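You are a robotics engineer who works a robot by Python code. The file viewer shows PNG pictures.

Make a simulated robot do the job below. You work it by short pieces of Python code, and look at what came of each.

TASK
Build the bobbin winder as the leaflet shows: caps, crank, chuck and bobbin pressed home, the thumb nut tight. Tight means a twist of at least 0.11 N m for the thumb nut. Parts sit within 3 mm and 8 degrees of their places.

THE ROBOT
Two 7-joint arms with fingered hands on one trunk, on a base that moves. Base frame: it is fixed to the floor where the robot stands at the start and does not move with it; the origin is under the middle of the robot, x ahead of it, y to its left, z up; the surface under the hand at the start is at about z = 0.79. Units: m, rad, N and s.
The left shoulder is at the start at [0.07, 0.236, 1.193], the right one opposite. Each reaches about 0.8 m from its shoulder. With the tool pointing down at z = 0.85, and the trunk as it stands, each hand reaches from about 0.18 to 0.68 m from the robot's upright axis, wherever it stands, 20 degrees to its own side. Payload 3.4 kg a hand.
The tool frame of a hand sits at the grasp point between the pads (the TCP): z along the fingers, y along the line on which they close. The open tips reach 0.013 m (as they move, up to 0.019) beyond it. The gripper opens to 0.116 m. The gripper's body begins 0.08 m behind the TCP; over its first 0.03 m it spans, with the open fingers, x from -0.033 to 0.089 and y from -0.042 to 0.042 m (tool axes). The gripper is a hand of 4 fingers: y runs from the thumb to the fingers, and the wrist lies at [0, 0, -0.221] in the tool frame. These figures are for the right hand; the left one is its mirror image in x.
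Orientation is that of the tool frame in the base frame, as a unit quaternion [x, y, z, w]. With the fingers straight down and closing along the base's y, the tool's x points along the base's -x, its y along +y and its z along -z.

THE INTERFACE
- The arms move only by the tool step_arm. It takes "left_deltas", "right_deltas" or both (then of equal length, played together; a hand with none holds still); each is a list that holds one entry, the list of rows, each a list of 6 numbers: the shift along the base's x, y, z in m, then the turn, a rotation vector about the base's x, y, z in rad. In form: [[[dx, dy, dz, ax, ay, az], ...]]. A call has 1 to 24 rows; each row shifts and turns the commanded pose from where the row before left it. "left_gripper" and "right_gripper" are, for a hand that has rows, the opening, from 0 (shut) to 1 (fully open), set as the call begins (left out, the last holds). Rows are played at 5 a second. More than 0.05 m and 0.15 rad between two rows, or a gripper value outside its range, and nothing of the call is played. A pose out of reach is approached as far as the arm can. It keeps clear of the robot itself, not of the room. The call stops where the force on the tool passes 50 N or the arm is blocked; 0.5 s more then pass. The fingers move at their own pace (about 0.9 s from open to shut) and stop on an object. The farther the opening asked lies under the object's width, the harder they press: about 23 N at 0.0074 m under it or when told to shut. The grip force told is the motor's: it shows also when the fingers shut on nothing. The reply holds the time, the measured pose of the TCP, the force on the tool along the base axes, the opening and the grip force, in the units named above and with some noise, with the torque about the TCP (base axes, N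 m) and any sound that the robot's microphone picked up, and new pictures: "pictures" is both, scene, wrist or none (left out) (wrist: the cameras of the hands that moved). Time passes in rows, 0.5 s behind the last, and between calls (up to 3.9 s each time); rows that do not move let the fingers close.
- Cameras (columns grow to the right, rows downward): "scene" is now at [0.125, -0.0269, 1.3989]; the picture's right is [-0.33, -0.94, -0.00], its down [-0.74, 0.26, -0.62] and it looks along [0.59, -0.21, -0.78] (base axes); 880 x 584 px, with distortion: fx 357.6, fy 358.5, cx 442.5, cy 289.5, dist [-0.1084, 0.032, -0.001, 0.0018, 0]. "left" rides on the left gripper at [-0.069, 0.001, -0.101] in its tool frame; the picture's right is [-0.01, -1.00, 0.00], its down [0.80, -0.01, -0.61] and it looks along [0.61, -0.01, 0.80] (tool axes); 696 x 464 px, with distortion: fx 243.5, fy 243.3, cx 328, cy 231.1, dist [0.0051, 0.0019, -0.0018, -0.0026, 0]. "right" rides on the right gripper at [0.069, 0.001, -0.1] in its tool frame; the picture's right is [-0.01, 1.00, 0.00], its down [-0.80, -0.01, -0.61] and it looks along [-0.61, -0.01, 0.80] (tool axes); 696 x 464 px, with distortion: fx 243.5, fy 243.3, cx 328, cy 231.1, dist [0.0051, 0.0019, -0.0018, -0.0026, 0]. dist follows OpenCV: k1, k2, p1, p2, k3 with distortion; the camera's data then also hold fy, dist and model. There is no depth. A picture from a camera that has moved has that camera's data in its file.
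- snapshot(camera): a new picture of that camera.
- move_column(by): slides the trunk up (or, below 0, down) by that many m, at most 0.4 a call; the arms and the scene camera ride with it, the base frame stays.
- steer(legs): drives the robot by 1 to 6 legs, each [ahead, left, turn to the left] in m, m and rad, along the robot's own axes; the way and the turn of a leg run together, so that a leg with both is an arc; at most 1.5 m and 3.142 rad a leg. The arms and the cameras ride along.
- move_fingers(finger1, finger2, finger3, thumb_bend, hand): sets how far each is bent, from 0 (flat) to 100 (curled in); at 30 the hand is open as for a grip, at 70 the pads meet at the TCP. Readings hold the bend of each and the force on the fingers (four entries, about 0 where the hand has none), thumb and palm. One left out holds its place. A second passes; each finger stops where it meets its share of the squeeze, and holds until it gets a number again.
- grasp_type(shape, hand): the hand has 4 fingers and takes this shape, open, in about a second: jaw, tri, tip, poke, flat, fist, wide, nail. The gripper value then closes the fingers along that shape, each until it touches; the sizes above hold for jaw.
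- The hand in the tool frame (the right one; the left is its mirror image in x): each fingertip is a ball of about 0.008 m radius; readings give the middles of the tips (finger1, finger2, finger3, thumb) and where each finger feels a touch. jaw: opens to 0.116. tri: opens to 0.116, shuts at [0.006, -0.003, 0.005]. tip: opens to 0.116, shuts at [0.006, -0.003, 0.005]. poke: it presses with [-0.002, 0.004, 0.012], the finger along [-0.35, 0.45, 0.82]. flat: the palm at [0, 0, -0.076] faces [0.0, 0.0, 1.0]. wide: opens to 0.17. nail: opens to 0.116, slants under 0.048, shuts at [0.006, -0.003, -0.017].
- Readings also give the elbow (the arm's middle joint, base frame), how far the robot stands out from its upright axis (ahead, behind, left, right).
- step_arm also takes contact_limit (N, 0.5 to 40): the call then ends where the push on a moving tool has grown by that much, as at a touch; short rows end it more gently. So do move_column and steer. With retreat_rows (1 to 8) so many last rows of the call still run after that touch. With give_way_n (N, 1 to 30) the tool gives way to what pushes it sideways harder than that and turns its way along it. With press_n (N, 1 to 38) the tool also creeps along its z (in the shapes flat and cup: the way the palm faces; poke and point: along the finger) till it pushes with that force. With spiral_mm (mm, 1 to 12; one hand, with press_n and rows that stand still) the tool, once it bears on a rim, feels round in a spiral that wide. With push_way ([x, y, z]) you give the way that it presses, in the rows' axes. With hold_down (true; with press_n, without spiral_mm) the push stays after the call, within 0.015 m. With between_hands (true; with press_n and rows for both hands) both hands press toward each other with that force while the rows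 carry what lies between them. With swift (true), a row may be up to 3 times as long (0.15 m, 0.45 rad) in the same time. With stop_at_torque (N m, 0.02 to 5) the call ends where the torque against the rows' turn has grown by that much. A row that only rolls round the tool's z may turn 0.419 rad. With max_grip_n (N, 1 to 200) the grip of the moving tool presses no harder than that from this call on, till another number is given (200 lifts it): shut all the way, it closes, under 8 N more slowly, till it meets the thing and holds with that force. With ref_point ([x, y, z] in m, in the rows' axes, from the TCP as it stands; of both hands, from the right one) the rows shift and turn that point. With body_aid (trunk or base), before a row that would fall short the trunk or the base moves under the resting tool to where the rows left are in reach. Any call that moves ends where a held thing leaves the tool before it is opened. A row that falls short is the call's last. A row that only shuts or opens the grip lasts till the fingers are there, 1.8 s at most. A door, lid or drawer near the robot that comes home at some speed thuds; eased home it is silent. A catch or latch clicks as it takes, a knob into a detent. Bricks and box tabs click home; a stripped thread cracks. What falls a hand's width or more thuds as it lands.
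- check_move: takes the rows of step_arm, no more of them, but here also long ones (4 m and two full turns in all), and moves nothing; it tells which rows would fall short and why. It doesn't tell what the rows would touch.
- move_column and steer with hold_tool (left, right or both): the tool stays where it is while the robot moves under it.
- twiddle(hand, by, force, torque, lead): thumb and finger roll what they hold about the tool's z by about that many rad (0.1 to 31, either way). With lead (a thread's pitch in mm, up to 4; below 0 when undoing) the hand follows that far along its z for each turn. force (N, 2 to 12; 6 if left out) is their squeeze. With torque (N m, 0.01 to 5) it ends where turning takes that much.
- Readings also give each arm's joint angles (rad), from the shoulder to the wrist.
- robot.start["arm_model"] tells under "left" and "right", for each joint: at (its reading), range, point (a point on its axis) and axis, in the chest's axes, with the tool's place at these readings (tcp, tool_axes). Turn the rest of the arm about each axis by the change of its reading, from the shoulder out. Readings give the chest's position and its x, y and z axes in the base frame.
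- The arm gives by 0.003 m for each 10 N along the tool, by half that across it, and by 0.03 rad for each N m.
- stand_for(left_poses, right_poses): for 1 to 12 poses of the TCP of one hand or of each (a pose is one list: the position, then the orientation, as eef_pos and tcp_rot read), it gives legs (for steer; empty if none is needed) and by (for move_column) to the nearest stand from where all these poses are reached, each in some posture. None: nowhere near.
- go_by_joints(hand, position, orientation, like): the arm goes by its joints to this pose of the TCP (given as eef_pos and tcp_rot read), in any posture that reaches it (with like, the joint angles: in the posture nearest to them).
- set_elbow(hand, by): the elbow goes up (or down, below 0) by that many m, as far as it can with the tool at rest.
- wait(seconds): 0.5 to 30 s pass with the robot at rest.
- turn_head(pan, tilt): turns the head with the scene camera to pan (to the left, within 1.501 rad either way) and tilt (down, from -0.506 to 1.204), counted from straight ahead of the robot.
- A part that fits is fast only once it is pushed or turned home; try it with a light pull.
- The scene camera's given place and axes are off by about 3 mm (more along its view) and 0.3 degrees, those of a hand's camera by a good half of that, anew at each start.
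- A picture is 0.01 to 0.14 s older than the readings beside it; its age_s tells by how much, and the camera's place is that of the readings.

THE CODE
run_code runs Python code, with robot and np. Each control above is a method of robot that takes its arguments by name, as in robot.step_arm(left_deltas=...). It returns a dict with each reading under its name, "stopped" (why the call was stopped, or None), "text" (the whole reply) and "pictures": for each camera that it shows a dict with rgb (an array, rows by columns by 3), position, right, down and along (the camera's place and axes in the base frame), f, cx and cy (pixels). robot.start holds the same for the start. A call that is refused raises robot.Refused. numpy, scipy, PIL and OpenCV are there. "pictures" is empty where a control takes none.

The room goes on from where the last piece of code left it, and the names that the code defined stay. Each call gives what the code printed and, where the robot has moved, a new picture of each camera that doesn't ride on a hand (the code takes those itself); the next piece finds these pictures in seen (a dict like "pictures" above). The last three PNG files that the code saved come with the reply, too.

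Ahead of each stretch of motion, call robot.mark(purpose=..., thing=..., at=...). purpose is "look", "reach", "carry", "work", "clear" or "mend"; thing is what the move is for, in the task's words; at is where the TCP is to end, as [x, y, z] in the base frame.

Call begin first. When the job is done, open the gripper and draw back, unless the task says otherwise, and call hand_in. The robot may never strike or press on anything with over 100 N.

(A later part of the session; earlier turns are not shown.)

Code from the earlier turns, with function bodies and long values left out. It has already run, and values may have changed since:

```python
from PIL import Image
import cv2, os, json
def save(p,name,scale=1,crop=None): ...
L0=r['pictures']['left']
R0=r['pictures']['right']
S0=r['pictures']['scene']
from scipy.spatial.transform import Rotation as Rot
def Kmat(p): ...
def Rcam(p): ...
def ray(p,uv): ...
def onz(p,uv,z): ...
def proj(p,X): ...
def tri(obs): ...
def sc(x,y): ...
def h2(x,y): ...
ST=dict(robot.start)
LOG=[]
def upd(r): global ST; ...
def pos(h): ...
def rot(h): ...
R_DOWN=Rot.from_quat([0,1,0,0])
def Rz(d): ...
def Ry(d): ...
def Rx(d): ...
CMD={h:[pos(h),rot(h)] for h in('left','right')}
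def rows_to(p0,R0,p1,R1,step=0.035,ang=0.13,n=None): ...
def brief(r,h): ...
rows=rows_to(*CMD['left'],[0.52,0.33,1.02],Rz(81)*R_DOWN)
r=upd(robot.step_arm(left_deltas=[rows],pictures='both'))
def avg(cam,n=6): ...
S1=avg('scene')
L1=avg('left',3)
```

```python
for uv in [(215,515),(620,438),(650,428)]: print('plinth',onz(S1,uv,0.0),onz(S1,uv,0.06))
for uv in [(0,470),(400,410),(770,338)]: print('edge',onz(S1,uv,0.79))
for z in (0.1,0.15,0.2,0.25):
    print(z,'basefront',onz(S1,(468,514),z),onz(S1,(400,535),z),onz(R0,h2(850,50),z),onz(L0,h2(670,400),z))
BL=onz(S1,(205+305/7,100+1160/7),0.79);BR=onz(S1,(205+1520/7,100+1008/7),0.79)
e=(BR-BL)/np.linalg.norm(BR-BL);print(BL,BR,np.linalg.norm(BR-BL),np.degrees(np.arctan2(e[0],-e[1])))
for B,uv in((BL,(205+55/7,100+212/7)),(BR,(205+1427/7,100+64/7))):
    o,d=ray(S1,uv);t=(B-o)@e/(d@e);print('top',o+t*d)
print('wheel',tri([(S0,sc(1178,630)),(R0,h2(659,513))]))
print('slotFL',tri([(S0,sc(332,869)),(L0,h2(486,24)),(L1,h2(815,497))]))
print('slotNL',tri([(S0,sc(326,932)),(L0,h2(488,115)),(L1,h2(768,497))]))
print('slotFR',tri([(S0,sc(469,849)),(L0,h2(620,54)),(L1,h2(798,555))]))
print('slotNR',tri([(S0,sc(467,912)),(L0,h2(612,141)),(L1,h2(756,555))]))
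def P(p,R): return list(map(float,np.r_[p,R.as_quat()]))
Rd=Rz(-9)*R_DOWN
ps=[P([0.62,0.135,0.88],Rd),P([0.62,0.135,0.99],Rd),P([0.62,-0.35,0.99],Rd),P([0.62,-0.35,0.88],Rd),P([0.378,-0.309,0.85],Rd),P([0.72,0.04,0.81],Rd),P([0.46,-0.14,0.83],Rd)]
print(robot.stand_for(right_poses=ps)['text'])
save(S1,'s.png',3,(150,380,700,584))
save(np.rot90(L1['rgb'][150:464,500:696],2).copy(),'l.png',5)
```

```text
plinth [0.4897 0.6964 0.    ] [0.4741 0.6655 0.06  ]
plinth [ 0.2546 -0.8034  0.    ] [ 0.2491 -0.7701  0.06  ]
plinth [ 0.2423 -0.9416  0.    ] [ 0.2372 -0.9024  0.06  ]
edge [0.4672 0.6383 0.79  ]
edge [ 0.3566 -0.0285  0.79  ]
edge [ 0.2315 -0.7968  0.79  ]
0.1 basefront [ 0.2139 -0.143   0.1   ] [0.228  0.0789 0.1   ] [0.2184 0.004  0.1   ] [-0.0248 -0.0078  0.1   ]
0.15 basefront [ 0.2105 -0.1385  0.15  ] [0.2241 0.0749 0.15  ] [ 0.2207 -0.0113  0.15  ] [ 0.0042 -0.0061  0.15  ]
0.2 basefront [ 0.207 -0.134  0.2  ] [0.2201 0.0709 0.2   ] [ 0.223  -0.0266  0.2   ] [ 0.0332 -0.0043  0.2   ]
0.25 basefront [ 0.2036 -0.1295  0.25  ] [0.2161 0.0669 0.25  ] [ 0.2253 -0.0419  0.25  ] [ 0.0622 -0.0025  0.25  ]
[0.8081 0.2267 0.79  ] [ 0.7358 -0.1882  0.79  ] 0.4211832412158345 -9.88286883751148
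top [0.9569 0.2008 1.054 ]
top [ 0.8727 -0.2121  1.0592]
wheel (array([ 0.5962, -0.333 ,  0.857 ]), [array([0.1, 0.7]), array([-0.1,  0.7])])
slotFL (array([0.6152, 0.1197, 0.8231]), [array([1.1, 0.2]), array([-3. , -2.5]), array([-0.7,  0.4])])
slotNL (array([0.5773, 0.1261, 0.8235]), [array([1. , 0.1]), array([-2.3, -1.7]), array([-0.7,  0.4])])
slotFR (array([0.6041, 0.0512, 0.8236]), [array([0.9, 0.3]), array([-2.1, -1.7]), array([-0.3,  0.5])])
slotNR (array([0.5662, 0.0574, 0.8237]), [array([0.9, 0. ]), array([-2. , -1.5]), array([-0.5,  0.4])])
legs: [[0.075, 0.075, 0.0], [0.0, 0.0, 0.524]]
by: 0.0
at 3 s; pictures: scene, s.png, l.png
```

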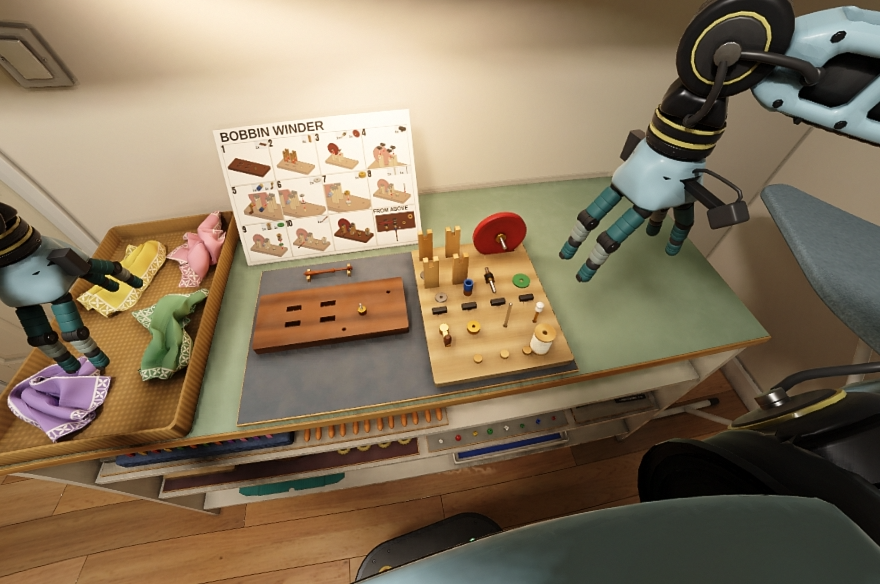

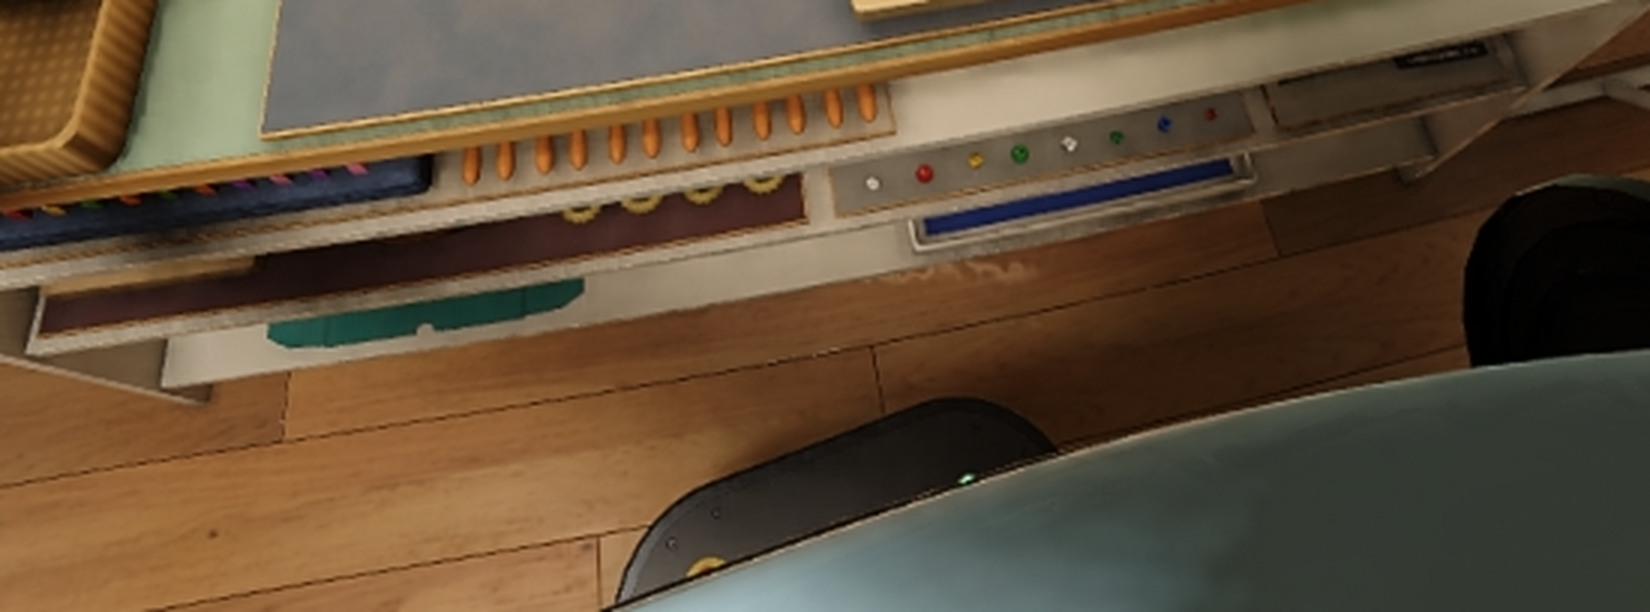

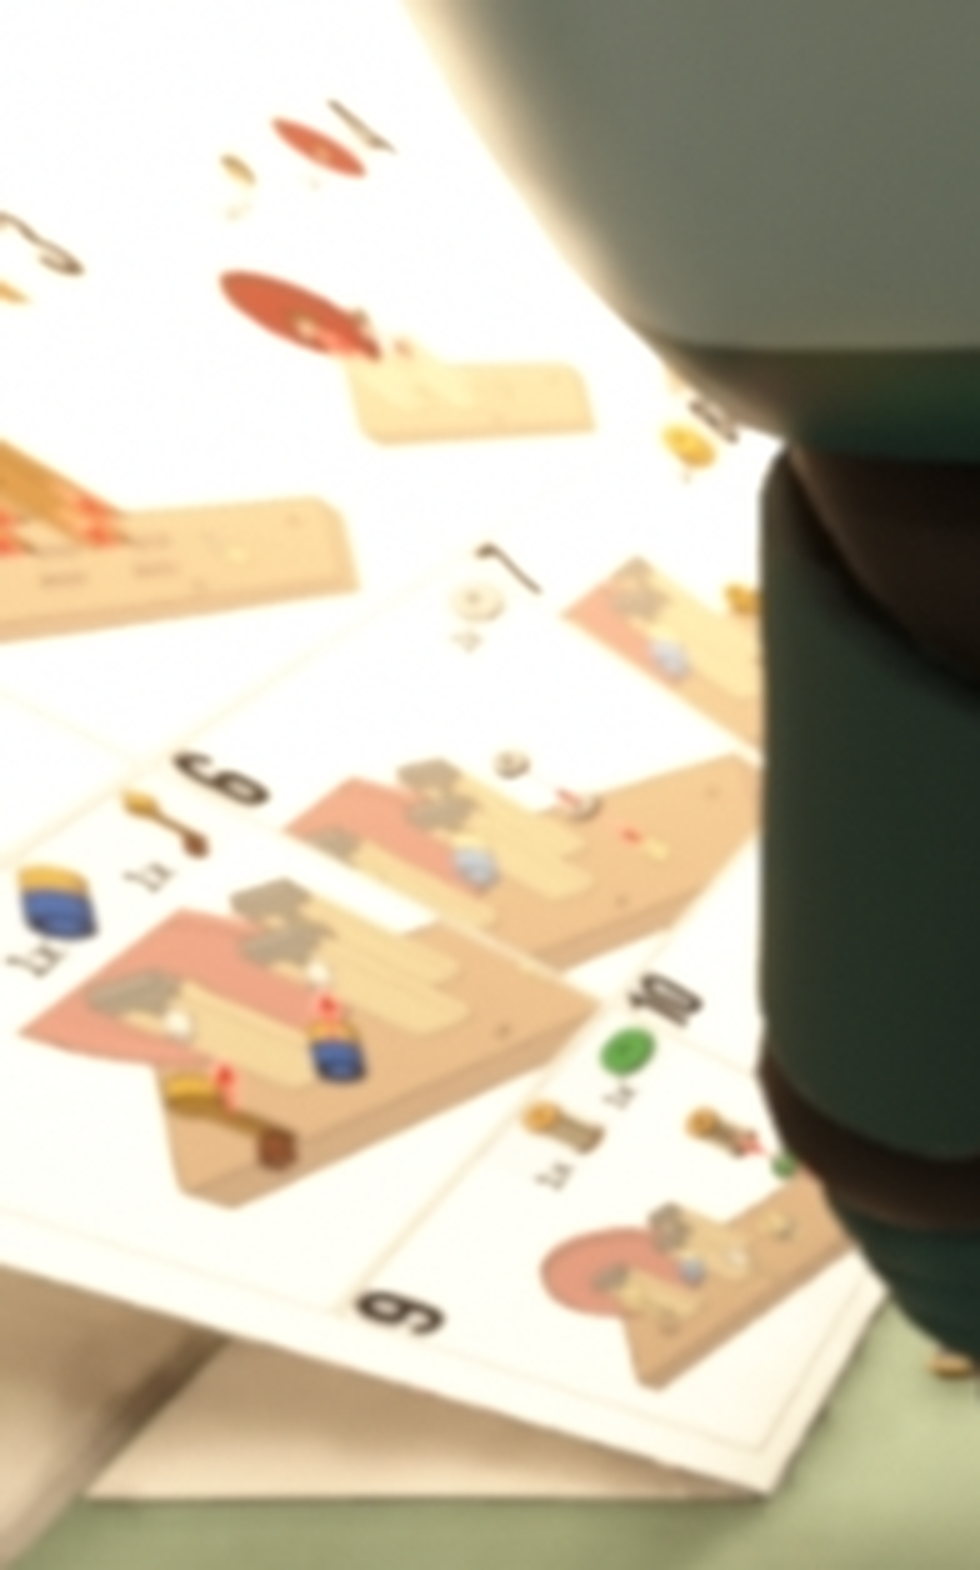

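```python
from scipy.optimize import least_squares
AM=robot.start['arm_model']
def fk(h,q):
    m=AM[h];R=np.eye(3);t=np.zeros(3);pts=[]
    for i in range(7):
        a=np.array(m['axis'][i]);a=a/np.linalg.norm(a);p=np.array(m['point'][i])
        pts.append(R@p+t)
        Ri=Rot.from_rotvec(a*(q[i]-m['at'][i])).as_matrix()
        t=R@(p-Ri@p)+t;R=R@Ri
    return R@np.array(m['tcp'])+t, R@np.array(m['tool_axes']).T, np.array(pts)
def ik(h,p,Rt,chest,head=0,q0=None,margin=0.08):
    Rc=Rz(head).as_matrix();pl=Rc.T@(np.array(p)-chest);Rl=Rc.T@Rt.as_matrix()
    rg=np.array(AM[h]['range']);lo,hi=rg[:,0]+margin,rg[:,1]-margin
    q0=np.clip(np.array(q0 if q0 is not None else ST[h+'_joint angles']),lo+1e-3,hi-1e-3)
    def f(q):
        x,R,_=fk(h,q);return np.r_[(x-pl)*10,Rot.from_matrix(R@Rl.T).as_rotvec(),0.003*(q-q0)]
    s=least_squares(f,q0,bounds=(lo,hi));x,R,pts=fk(h,s.x)
    return s.x,np.linalg.norm(x-pl),np.linalg.norm(f(s.x)[3:6]),pts@Rc.T+chest
x,R,pts=fk('right',ST['right_joint angles']);print(x+ST['chest position'],pos('right'))
print('upper',np.linalg.norm(pts[3]-pts[1]),'fore',np.linalg.norm(pts[5]-pts[3]))
T=Rz(-9.3)
tests={'FLslot':([0.615,0.12,0.88],T*R_DOWN),'FLslot90':([0.615,0.12,0.88],T*Rz(90)*R_DOWN),'FLslot-90':([0.615,0.12,0.88],T*Rz(-90)*R_DOWN),'FLhi':([0.6,0.12,1.0],T*R_DOWN),'wheel':([0.62,-0.335,0.89],T*R_DOWN),'spool':([0.378,-0.309,0.85],T*R_DOWN),
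 'bob':([0.715,0.04,0.81],T*Rz(90)*R_DOWN),'crankH':([0.545,0.13,0.89],T*Ry(-90)*R_DOWN),'crank45':([0.545,0.13,0.89],T*Ry(-45)*R_DOWN),'crankpick45':([0.47,-0.14,0.82],T*Ry(45)*R_DOWN),'chuckpick45':([0.542,-0.23,0.84],T*Ry(45)*R_DOWN)}
for chest,head in (([0.083,0.07,1.19],0),([0.083,0.10,1.19],0),([0.10,0.13,1.19],0),([0.083,0.06,1.19],10)):
    print(chest,head)
    for n,(p,Rt) in tests.items():
        q,e,ea,pts=ik('right',p,Rt,np.array(chest),head);print('  ',n,round(e,4),round(ea,3),q.round(2),pts[3].round(2))
```

```text
[ 0.3364 -0.3309  1.1072] [ 0.3382 -0.3319  1.1024]
upper 0.2749435060934438 fore 0.304892988281048
[0.083, 0.07, 1.19] 0
   FLslot 0.0 0.0 [ 1.14 -0.18 -1.05  0.82 -2.28  1.66  2.58] [ 0.4  -0.09  1.09]
   FLslot90 0.0 0.0 [ 1.18 -0.15 -1.16  0.82 -2.17  1.63  1.03] [ 0.4 -0.1  1.1]
   FLslot-90 0.0 0.0 [ 0.97 -0.32 -0.61  0.82  0.35 -1.77  0.84] [ 0.37 -0.06  1.07]
   FLhi 0.0649 0.713 [-1.07  2.49  1.01  1.97 -1.37  0.5   2.92] [ 0.36 -0.31  1.29]
   wheel 0.0 0.0 [ 0.88  0.83 -0.68  1.22 -2.11  1.71  1.88] [ 0.32 -0.35  1.08]
   spool 0.0 0.0 [-0.04  1.91 -0.59  2.28 -1.7   0.88  2.39] [ 0.18 -0.43  1.27]
   bob 0.0081 0.162 [ 1.24 -0.23 -1.32  0.2  -1.97  1.16  0.61] [ 0.4  -0.07  1.11]
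   crankH 0.0 0.0 [-0.18 -0.32 -0.79  1.39 -1.97 -0.97  0.08] [ 0.13 -0.06  0.94]
   crank45 0.0046 0.262 [ 0.94  0.07 -1.35  1.68 -2.78  1.74  2.92] [ 0.38 -0.15  1.03]
   crankpick45 0.0 0.0 [ 0.99  0.57 -1.3   1.11 -1.48  1.93  2.29] [ 0.36 -0.29  1.06]
   chuckpick45 0.0014 0.029 [ 1.3   0.24 -2.28  0.21 -0.79  1.93  1.64] [ 0.41 -0.21  1.1 ]
[0.083, 0.1, 1.19] 0
   FLslot 0.0 0.0 [ 1.1  -0.06 -1.04  0.97 -2.27  1.7   2.58] [ 0.4  -0.09  1.08]
   FLslot90 0.0 0.0 [ 1.15 -0.03 -1.15  0.97 -2.16  1.66  1.05] [ 0.4  -0.1   1.09]
   FLslot-90 0.0 0.0 [ 0.85 -0.32 -0.44  0.97  0.14 -1.86  0.73] [ 0.36 -0.04  1.04]
   FLhi 0.0495 0.635 [-1.07  2.49  1.01  1.95 -1.37  0.59  2.92] [ 0.36 -0.28  1.29]
   wheel 0.0 0.0 [ 0.9   0.85 -0.67  1.14 -2.11  1.7   1.79] [ 0.32 -0.33  1.09]
   spool 0.0 0.0 [ 0.    1.97 -0.66  2.21 -1.61  0.82  2.25] [ 0.17 -0.39  1.28]
   bob 0.0062 0.126 [ 1.25 -0.19 -1.27  0.2  -2.    1.2   0.56] [ 0.4  -0.06  1.12]
   crankH 0.0 0.0 [-0.29 -0.32 -0.69  1.51 -2.07 -0.84  0.11] [ 0.1  -0.03  0.94]
   crank45 0.0045 0.251 [ 0.92  0.17 -1.33  1.79 -2.78  1.74  2.92] [ 0.37 -0.15  1.03]
   crankpick45 0.0 0.0 [ 1.01  0.63 -1.33  1.11 -1.47  1.93  2.22] [ 0.36 -0.27  1.07]
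   chuckpick45 0.0024 0.05 [ 1.29  0.3  -2.11  0.2  -0.98  1.93  1.6 ] [ 0.4  -0.19  1.1 ]
[0.1, 0.13, 1.19] 0
   FLslot 0.0 0.0 [ 1.02  0.08 -1.03  1.2  -2.27  1.76  2.63] [ 0.41 -0.1   1.06]
   FLslot90 0.0 0.0 [ 1.09  0.12 -1.14  1.2  -2.15  1.71  1.1 ] [ 0.42 -0.11  1.08]
   FLslot-90 0.0072 0.76 [ 1.85  0.35 -2.49  1.53 -0.    0.36  2.92] [ 0.43 -0.18  1.24]
   FLhi 0.0336 0.515 [-1.07  2.49  1.04  1.94 -1.33  0.74  2.9 ] [ 0.38 -0.25  1.29]
   wheel 0.0 0.0 [ 0.84  0.92 -0.62  1.16 -2.08  1.69  1.74] [ 0.32 -0.31  1.09]
   spool 0.0 0.0 [ 0.06  2.05 -0.8   2.19 -1.53  0.72  2.11] [ 0.18 -0.36  1.3 ]
   bob 0.0016 0.034 [ 1.23 -0.16 -1.08  0.2  -2.17  1.31  0.5 ] [ 0.42 -0.04  1.12]
   crankH 0.0 0.0 [-0.44 -0.32 -0.62  1.65 -2.21 -0.72  0.18] [ 0.08 -0.    0.95]
   crank45 0.0048 0.259 [ 0.87  0.29 -1.31  1.94 -2.78  1.77  2.92] [ 0.38 -0.16  1.02]
   crankpick45 0.0 0.0 [ 0.97  0.74 -1.3   1.2  -1.47  1.93  2.21] [ 0.35 -0.27  1.07]
   chuckpick45 0.0008 0.016 [ 1.3   0.34 -2.37  0.21 -0.77  1.93  1.53] [ 0.42 -0.18  1.1 ]
[0.083, 0.06, 1.19] 10
   FLslot 0.0 0.0 [ 1.04  0.1  -0.99  1.14 -2.27  1.75  2.72] [ 0.43 -0.12  1.07]
   FLslot90 0.0 0.0 [ 1.1   0.14 -1.11  1.14 -2.15  1.7   1.19] [ 0.44 -0.13  1.08]
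   FLslot-90 0.0 0.0 [ 0.81 -0.14 -0.51  1.14  0.3  -1.92  0.9 ] [ 0.39 -0.07  1.02]
   FLhi 0.0311 0.492 [-1.07  2.49  1.02  1.86 -1.25  0.77  2.92] [ 0.42 -0.27  1.29]
   wheel 0.0 0.0 [ 0.55  1.13 -0.45  1.44 -1.96  1.66  1.98] [ 0.32 -0.38  1.1 ]
   spool 0.0 0.0 [ 0.12  2.16 -0.98  2.38 -1.69  0.6   2.44] [ 0.23 -0.4   1.32]
   bob 0.0008 0.016 [ 1.23 -0.09 -1.01  0.2  -2.21  1.33  0.61] [ 0.44 -0.07  1.11]
   crankH 0.0 0.0 [-0.25 -0.32 -0.67  1.49 -2.02 -1.    0.09] [ 0.13 -0.06  0.94]
   crank45 0.0058 0.316 [ 0.86  0.23 -1.23  1.81 -2.78  1.83  2.92] [ 0.41 -0.16  1.02]
   crankpick45 0.0 0.0 [ 0.75  0.82 -1.02  1.36 -1.51  1.93  2.39] [ 0.37 -0.31  1.05]
   chuckpick45 0.0 0.0 [ 1.17  0.78 -1.54  0.83 -1.32  1.93  1.97] [ 0.42 -0.29  1.11]
at 3 s; pictures: none, as the robot has not moved
```

```python
robot.mark(purpose='reach',thing='uprights',at=[0.46,-0.2,1.10])
r=upd(robot.steer(legs=[[0.08,0.075,0.14]],hold_tool='left'))
print(r['text'])
r=upd(robot.turn_head(pan=-0.42,tilt=0.95))
print(r['text'])
S2=avg('scene');R2=avg('right',3)
save(R2,'r.png',2)
```

```text
clock: 6.3
left_eef_pos: [0.5165, 0.3311, 1.0193]
left_tcp_rot: [-0.65, 0.76, -0.003, 0.0]
left_ft_force: [-0.6, 0.6, -0.3]
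left_torque: [0.03, 0.01, -0.02]
left_gripper_width: 0.1159
left_gripper_force: 0.1
left_shape: jaw
left_bend: [30.0, 30.0, 30.0, 30.0]
left_finger forces: [0.0, 0.1, 0.0, 0.1, 0.0, 0.0]
left_fingertips: [[-0.0183, 0.0659, 0.0048], [0.0187, 0.0664, 0.0053], [0.0191, -0.0664, 0.0044], [-0.0198, -0.0661, 0.0052]]
left_joint angles: [1.529, 0.827, -1.374, 1.796, -1.562, 1.735, 0.67]
left_elbow: [0.2898, 0.5324, 1.1886]
right_eef_pos: [0.4552, -0.2037, 1.1032]
right_tcp_rot: [-0.07, 0.998, 0.001, -0.001]
right_ft_force: [0.2, -0.1, 0.3]
right_torque: [0.0, 0.0, -0.02]
right_gripper_width: 0.1159
right_gripper_force: 0.2
right_shape: jaw
right_bend: [30.0, 30.0, 30.0, 30.0]
right_finger forces: [0.1, 0.0, 0.0, 0.0, 0.1, 0.1]
right_fingertips: [[0.0186, 0.0662, 0.005], [-0.019, 0.0656, 0.0051], [-0.0193, -0.066, 0.0051], [0.019, -0.0651, 0.005]]
right_joint angles: [0.169, 1.845, 0.199, 2.208, -1.129, 1.696, 2.239]
right_elbow: [0.2259, -0.4013, 1.2748]
trunk travel left (down, up): [-0.699, 0.241]
robot x, y, heading: [0.0744, 0.0788, 0.135]
stands out: [0.553, 0.263, 0.486, 0.573]
chest position: [0.0758, 0.078, 1.1931]
chest axes: [[0.9903, 0.1392, -0.0018], [-0.1392, 0.9903, 0.0008], [0.0019, -0.0005, 1.0]]
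head pan, tilt: [-0.339, 0.895]
clock: 7.4
left_eef_pos: [0.5166, 0.3306, 1.0188]
left_tcp_rot: [-0.648, 0.762, -0.001, -0.001]
left_ft_force: [1.0, 1.0, 0.0]
left_torque: [-0.02, -0.02, -0.02]
left_gripper_width: 0.1159
left_gripper_force: 0.1
left_shape: jaw
left_bend: [30.0, 30.0, 30.0, 30.0]
left_finger forces: [0.1, 0.0, 0.1, 0.1, 0.0, 0.0]
left_fingertips: [[-0.0183, 0.0659, 0.0048], [0.0187, 0.0664, 0.0053], [0.0191, -0.0664, 0.0044], [-0.0198, -0.0661, 0.0052]]
left_joint angles: [1.529, 0.826, -1.374, 1.794, -1.562, 1.735, 0.668]
left_elbow: [0.2898, 0.5324, 1.1886]
right_eef_pos: [0.4557, -0.2035, 1.1031]
right_tcp_rot: [-0.07, 0.998, 0.001, -0.001]
right_ft_force: [1.4, -0.5, 0.3]
right_torque: [-0.03, 0.01, 0.01]
right_gripper_width: 0.1159
right_gripper_force: 0.1
right_shape: jaw
right_bend: [30.0, 30.0, 30.0, 30.0]
right_finger forces: [0.1, 0.0, 0.0, 0.0, 0.1, 0.0]
right_fingertips: [[0.0186, 0.0662, 0.005], [-0.019, 0.0656, 0.0051], [-0.0193, -0.066, 0.0051], [0.019, -0.0651, 0.005]]
right_joint angles: [0.168, 1.845, 0.199, 2.206, -1.129, 1.695, 2.239]
right_elbow: [0.2259, -0.4013, 1.2748]
trunk travel left (down, up): [-0.699, 0.241]
robot x, y, heading: [0.0743, 0.0787, 0.135]
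stands out: [0.553, 0.263, 0.487, 0.572]
chest position: [0.0762, 0.0783, 1.1931]
chest axes: [[0.9903, 0.1391, -0.0022], [-0.1391, 0.9903, 0.0005], [0.0023, -0.0002, 1.0]]
head pan, tilt: [-0.421, 0.949]
at 7 s; pictures: scene, r.png
```

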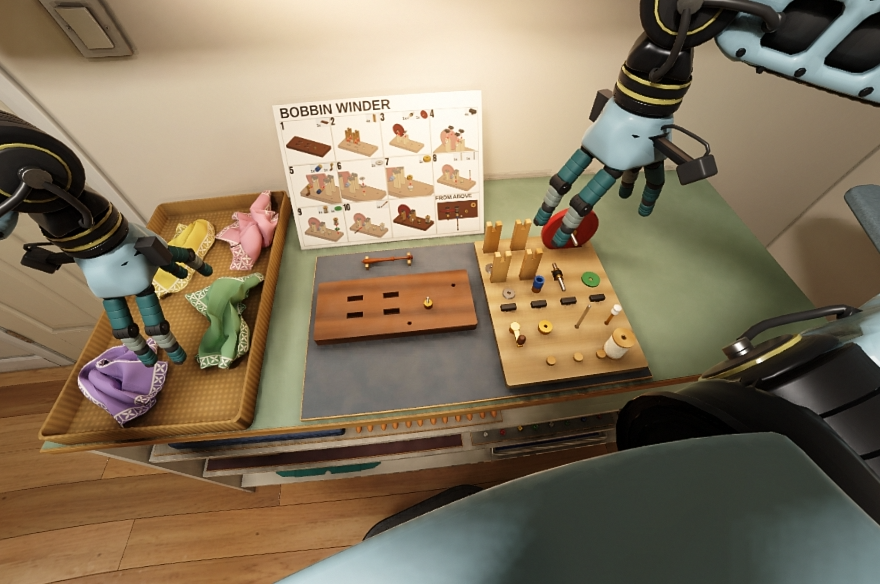

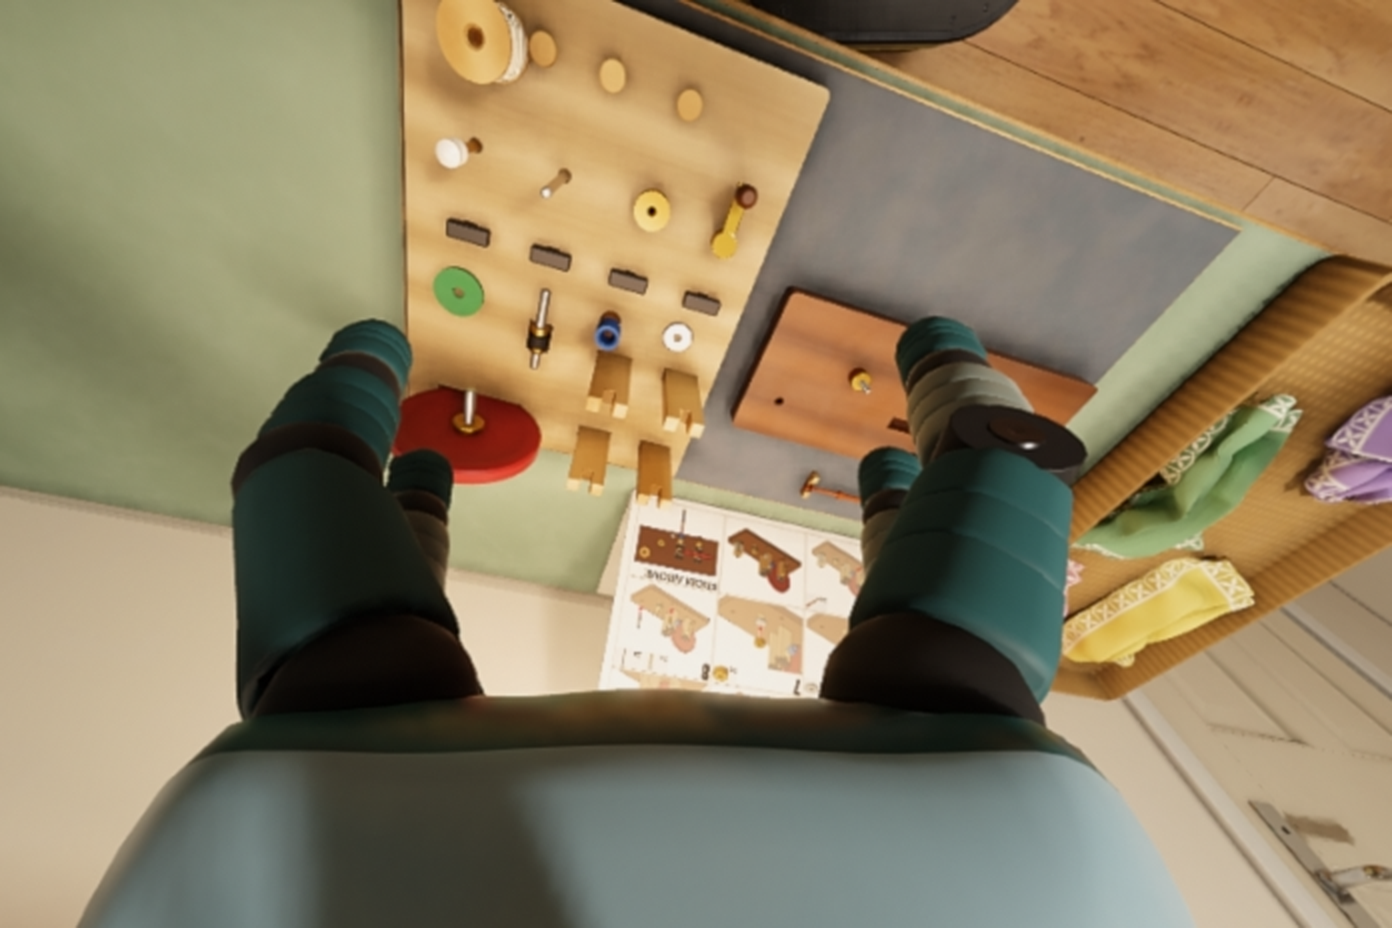

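```python
PICS={'S0':S0,'S1':S1,'S2':S2,'L0':L0,'L1':L1,'R0':R0,'R2':R2}
CAMOFF={'right':np.array([0.069,0.001,-0.1]),'left':np.array([-0.069,0.001,-0.101])}
def path_rows(p0,R0,wps,step=0.036,ang=0.125,ease=True):
    # polyline through the waypoints, corners kept, eased at both ends
    P=[np.array(p0,float)]+[np.array(w[0],float) for w in wps];Rs=[R0]+[w[1] for w in wps]
    rows=[]
    for i in range(len(wps)):
        dp=P[i+1]-P[i];rv=(Rs[i+1]*Rs[i].inv()).as_rotvec()
        st=wps[i][2] if len(wps[i])>2 else step
        L=max(np.linalg.norm(dp)/st,np.linalg.norm(rv)/ang)
        if L<1e-6: continue
        pre=[0.5] if (ease and i==0 and L>2) else []
        post=[0.6,0.3] if (ease and i==len(wps)-1 and L>2) else []
        n=max(1,int(np.ceil(L-sum(pre)-sum(post))))
        w=np.array(pre+[1.]*n+post);w/=w.sum()
        rows+=[list(map(float,np.r_[dp*k,rv*k])) for k in w]
    return rows
def play(h,rows,grip=None,quiet=False,**kw):
    r=None
    nch=int(np.ceil(len(rows)/24));sz=int(np.ceil(len(rows)/nch))
    for i in range(0,len(rows),sz):
        a={h+'_deltas':[rows[i:i+sz]]}
        if grip is not None: a[h+'_gripper']=float(grip)
        r=upd(robot.step_arm(**a,**kw))
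        if r['stopped']: break
    if not quiet: brief(r,h)
    return r
def go(h,wps,grip=None,step=0.036,check=False,**kw):
    rows=path_rows(pos(h),rot(h),wps,step)
    if check:
        print(len(rows),robot.check_move(**{h+'_deltas':[rows[:24]]})['text']);return
    return play(h,rows,grip,**kw)
def camtcp(cam,R): return np.array(cam)-R.apply(CAMOFF['right'])
RL=T*Ry(-38)*R_DOWN
p1=camtcp([0.635,-0.07,1.03],RL);p2=camtcp([0.665,0.115,1.02],RL);print(p1,p2)
go('right',[(p1,RL),(p2,RL)],check=True)
```

```text
[ 0.7493 -0.0897  0.9937] [0.7793 0.0953 0.9837]
17 right hand would fall short: row 12, 13, 14, 15, 16, 17 (row 12: joint 1, 2, 7 at its end (1 is at the shoulder); short by 0.032 m and 0.0 rad; another posture of the arm reaches the last pose; with body_aid the robot looks for a place from which the rows are in reach)
right fingertips at the last pose, as now bent (base frame): [[0.776, 0.163, 0.968], [0.806, 0.158, 0.992], [0.784, 0.028, 0.992], [0.755, 0.033, 0.968]]
at 7 s; pictures: scene
```

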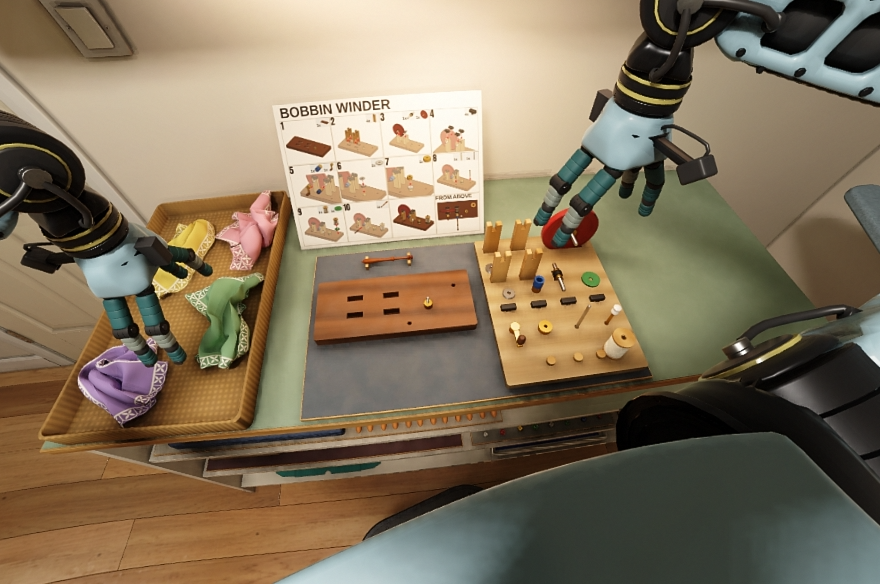

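```python
def chest(): return np.array(ST['chest position']),np.degrees(np.arctan2(ST['chest axes'][0][1],ST['chest axes'][0][0]))
def fkw(h,q):
    c,hd=chest();x,R,pts=fk(h,q);Rc=Rz(hd).as_matrix();return Rc@x+c,Rot.from_matrix(Rc@R),pts@Rc.T+c
def jpath(h,q1,n=8):
    q0=np.array(ST[h+'_joint angles'])
    for s in np.linspace(0,1,n+1):
        x,R,pts=fkw(h,q0+(q1-q0)*s);print(round(s,2),x.round(3),'z',R.apply([0,0,1]).round(2),'elbow',pts[3].round(2))
RL1=Rz(0)*Ry(-38)*R_DOWN; RL2=Rz(10)*Ry(-38)*R_DOWN
p1=camtcp([0.635,-0.085,1.03],RL1);p2=camtcp([0.66,0.07,1.02],RL2)
q1,e,ea,pts=ik('right',p1,RL1,*chest(),q0=[1.1,0.7,-1.3,1.3,-1.7,1.3,2.2]);print(q1,e,ea,pts[3])
q2,e,ea,pts=ik('right',p2,RL2,*chest(),q0=q1);print(q2,e,ea,pts[3])
jpath('right',q1);print(p1,p2)
```

```text
[ 1.281   0.8304 -1.2623  1.5979 -2.2793  1.2447  2.5011] 2.625988375010241e-07 1.1922333334663872e-05 [ 0.3975 -0.2987  1.1444]
[ 1.3482  0.3219 -1.326   1.1813 -2.3194  1.1898  2.4372] 4.864330365544787e-07 8.042053641819922e-06 [ 0.4443 -0.1676  1.1421]
0.0 [ 0.452 -0.203  1.106] z [ 0.  0. -1.] elbow [ 0.23 -0.4   1.28]
0.12 [ 0.492 -0.221  1.09 ] z [ 0.1   0.08 -0.99] elbow [ 0.23 -0.41  1.24]
0.25 [ 0.531 -0.23   1.068] z [ 0.18  0.14 -0.97] elbow [ 0.24 -0.41  1.21]
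0.38 [ 0.57  -0.23   1.042] z [ 0.25  0.16 -0.96] elbow [ 0.26 -0.41  1.18]
0.5 [ 0.608 -0.217  1.018] z [ 0.3   0.17 -0.94] elbow [ 0.28 -0.4   1.15]
0.62 [ 0.646 -0.193  0.998] z [ 0.36  0.15 -0.92] elbow [ 0.31 -0.38  1.14]
0.75 [ 0.682 -0.161  0.985] z [ 0.43  0.11 -0.9 ] elbow [ 0.34 -0.36  1.13]
0.88 [ 0.718 -0.125  0.983] z [ 0.51  0.06 -0.86] elbow [ 0.37 -0.33  1.13]
1.0 [ 0.751 -0.086  0.994] z [ 0.62  0.   -0.79] elbow [ 0.4  -0.3   1.14]
[ 0.7509 -0.086   0.9937] [0.7744 0.0891 0.9837]
at 7 s; pictures: none, as the robot has not moved
```

```python
robot.mark(purpose='look',thing='leaflet',at=p1.tolist())
r=upd(robot.go_by_joints(hand='right',position=p1.tolist(),orientation=RL1.as_quat().tolist(),like=q1.tolist()))
print(r['text'])
R3=PICS['R3']=avg('right',4)
save(np.rot90(R3['rgb'][0:360,100:560],2).copy(),'r.png',3.5)
```

```text
clock: 10.4
left_eef_pos: [0.5165, 0.3309, 1.0187]
left_tcp_rot: [-0.648, 0.762, -0.001, -0.001]
left_ft_force: [0.3, -0.2, -0.1]
left_torque: [0.01, 0.04, -0.04]
left_gripper_width: 0.1159
left_gripper_force: 0.0
left_shape: jaw
left_bend: [30.0, 30.0, 30.0, 30.0]
left_finger forces: [0.0, 0.0, 0.1, 0.1, 0.0, 0.1]
left_fingertips: [[-0.0183, 0.0659, 0.0048], [0.0187, 0.0664, 0.0053], [0.0191, -0.0664, 0.0044], [-0.0198, -0.0661, 0.0052]]
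left_joint angles: [1.531, 0.827, -1.372, 1.798, -1.56, 1.737, 0.67]
left_elbow: [0.2898, 0.5324, 1.1886]
right_eef_pos: [0.7506, -0.0866, 0.9933]
right_tcp_rot: [-0.001, 0.945, 0.001, 0.326]
right_ft_force: [-0.7, 0.7, -0.3]
right_torque: [-0.02, 0.03, -0.02]
right_gripper_width: 0.1159
right_gripper_force: 0.1
right_shape: jaw
right_bend: [30.0, 30.0, 30.0, 30.0]
right_finger forces: [0.0, 0.0, 0.1, 0.1, 0.1, 0.1]
right_fingertips: [[0.0186, 0.0662, 0.005], [-0.019, 0.0656, 0.0051], [-0.0193, -0.066, 0.0051], [0.019, -0.0651, 0.005]]
right_joint angles: [1.253, 0.838, -1.213, 1.625, -2.295, 1.269, 2.491]
right_elbow: [0.3948, -0.2998, 1.1387]
trunk travel left (down, up): [-0.699, 0.241]
robot x, y, heading: [0.0743, 0.0787, 0.135]
stands out: [0.685, 0.263, 0.487, 0.495]
chest position: [0.0777, 0.079, 1.1908]
chest axes: [[0.9903, 0.1391, -0.0031], [-0.1391, 0.9903, 0.0002], [0.0031, 0.0003, 1.0]]
head pan, tilt: [-0.421, 0.949]
at 10 s; pictures: scene, r.png
```

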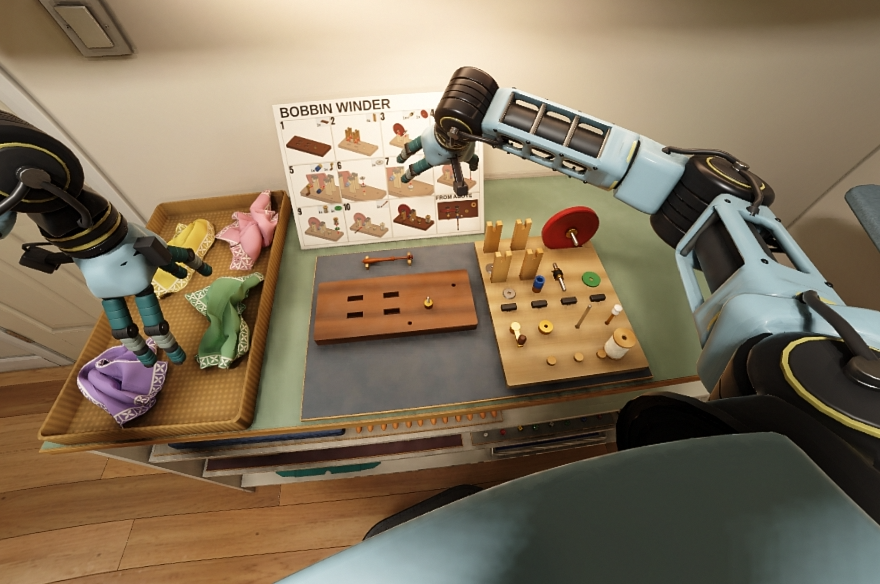

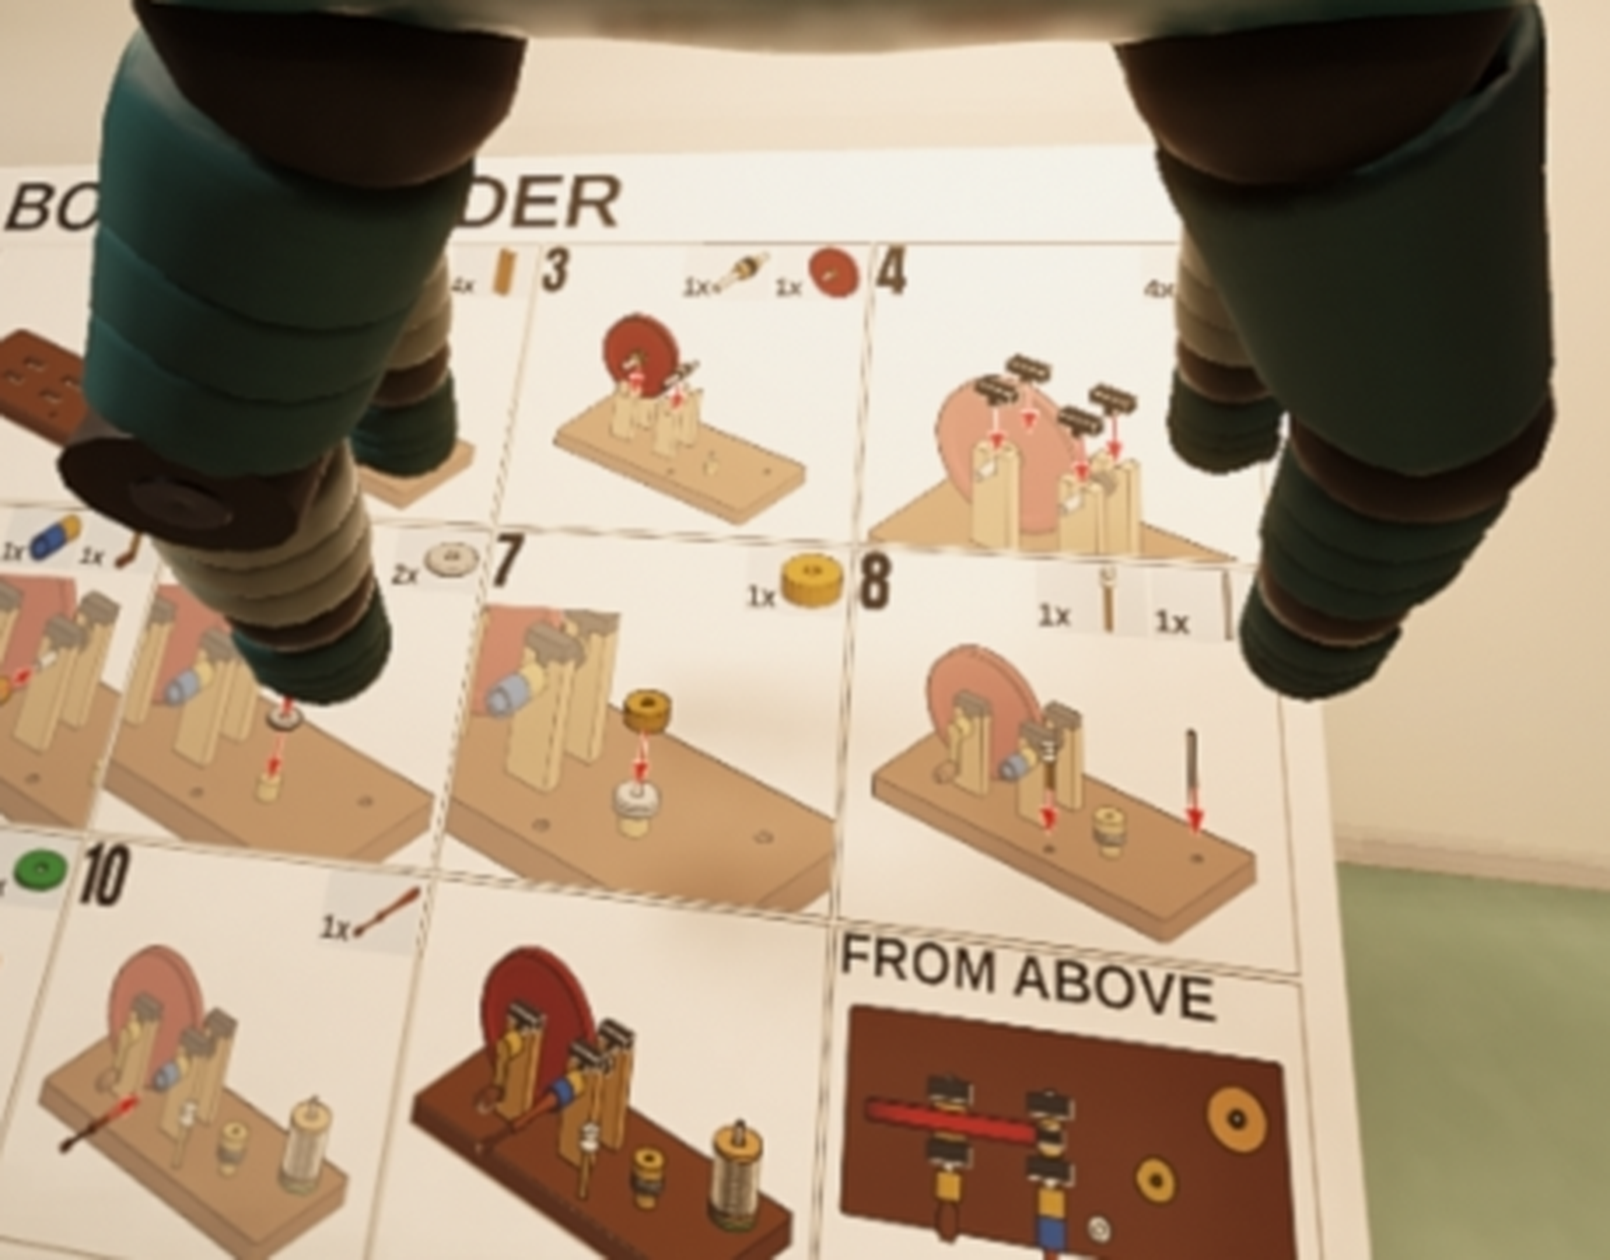

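```python
im=np.rot90(R3['rgb'],2).copy()  # 696x464 upside-right
def cr(im,name,box,s):
    x0,y0,x1,y1=box;a=cv2.resize(im[y0:y1,x0:x1],None,fx=s,fy=s,interpolation=cv2.INTER_CUBIC);Image.fromarray(a).save(name)
cr(im,'a.png',(280,165,500,270),7)
cr(im,'b.png',(120,345,380,464),6)
cr(S2['rgb'],'c.png',(330,190,490,285),10)
```

```text
at 10 s; pictures: a.png, b.png, c.png
```

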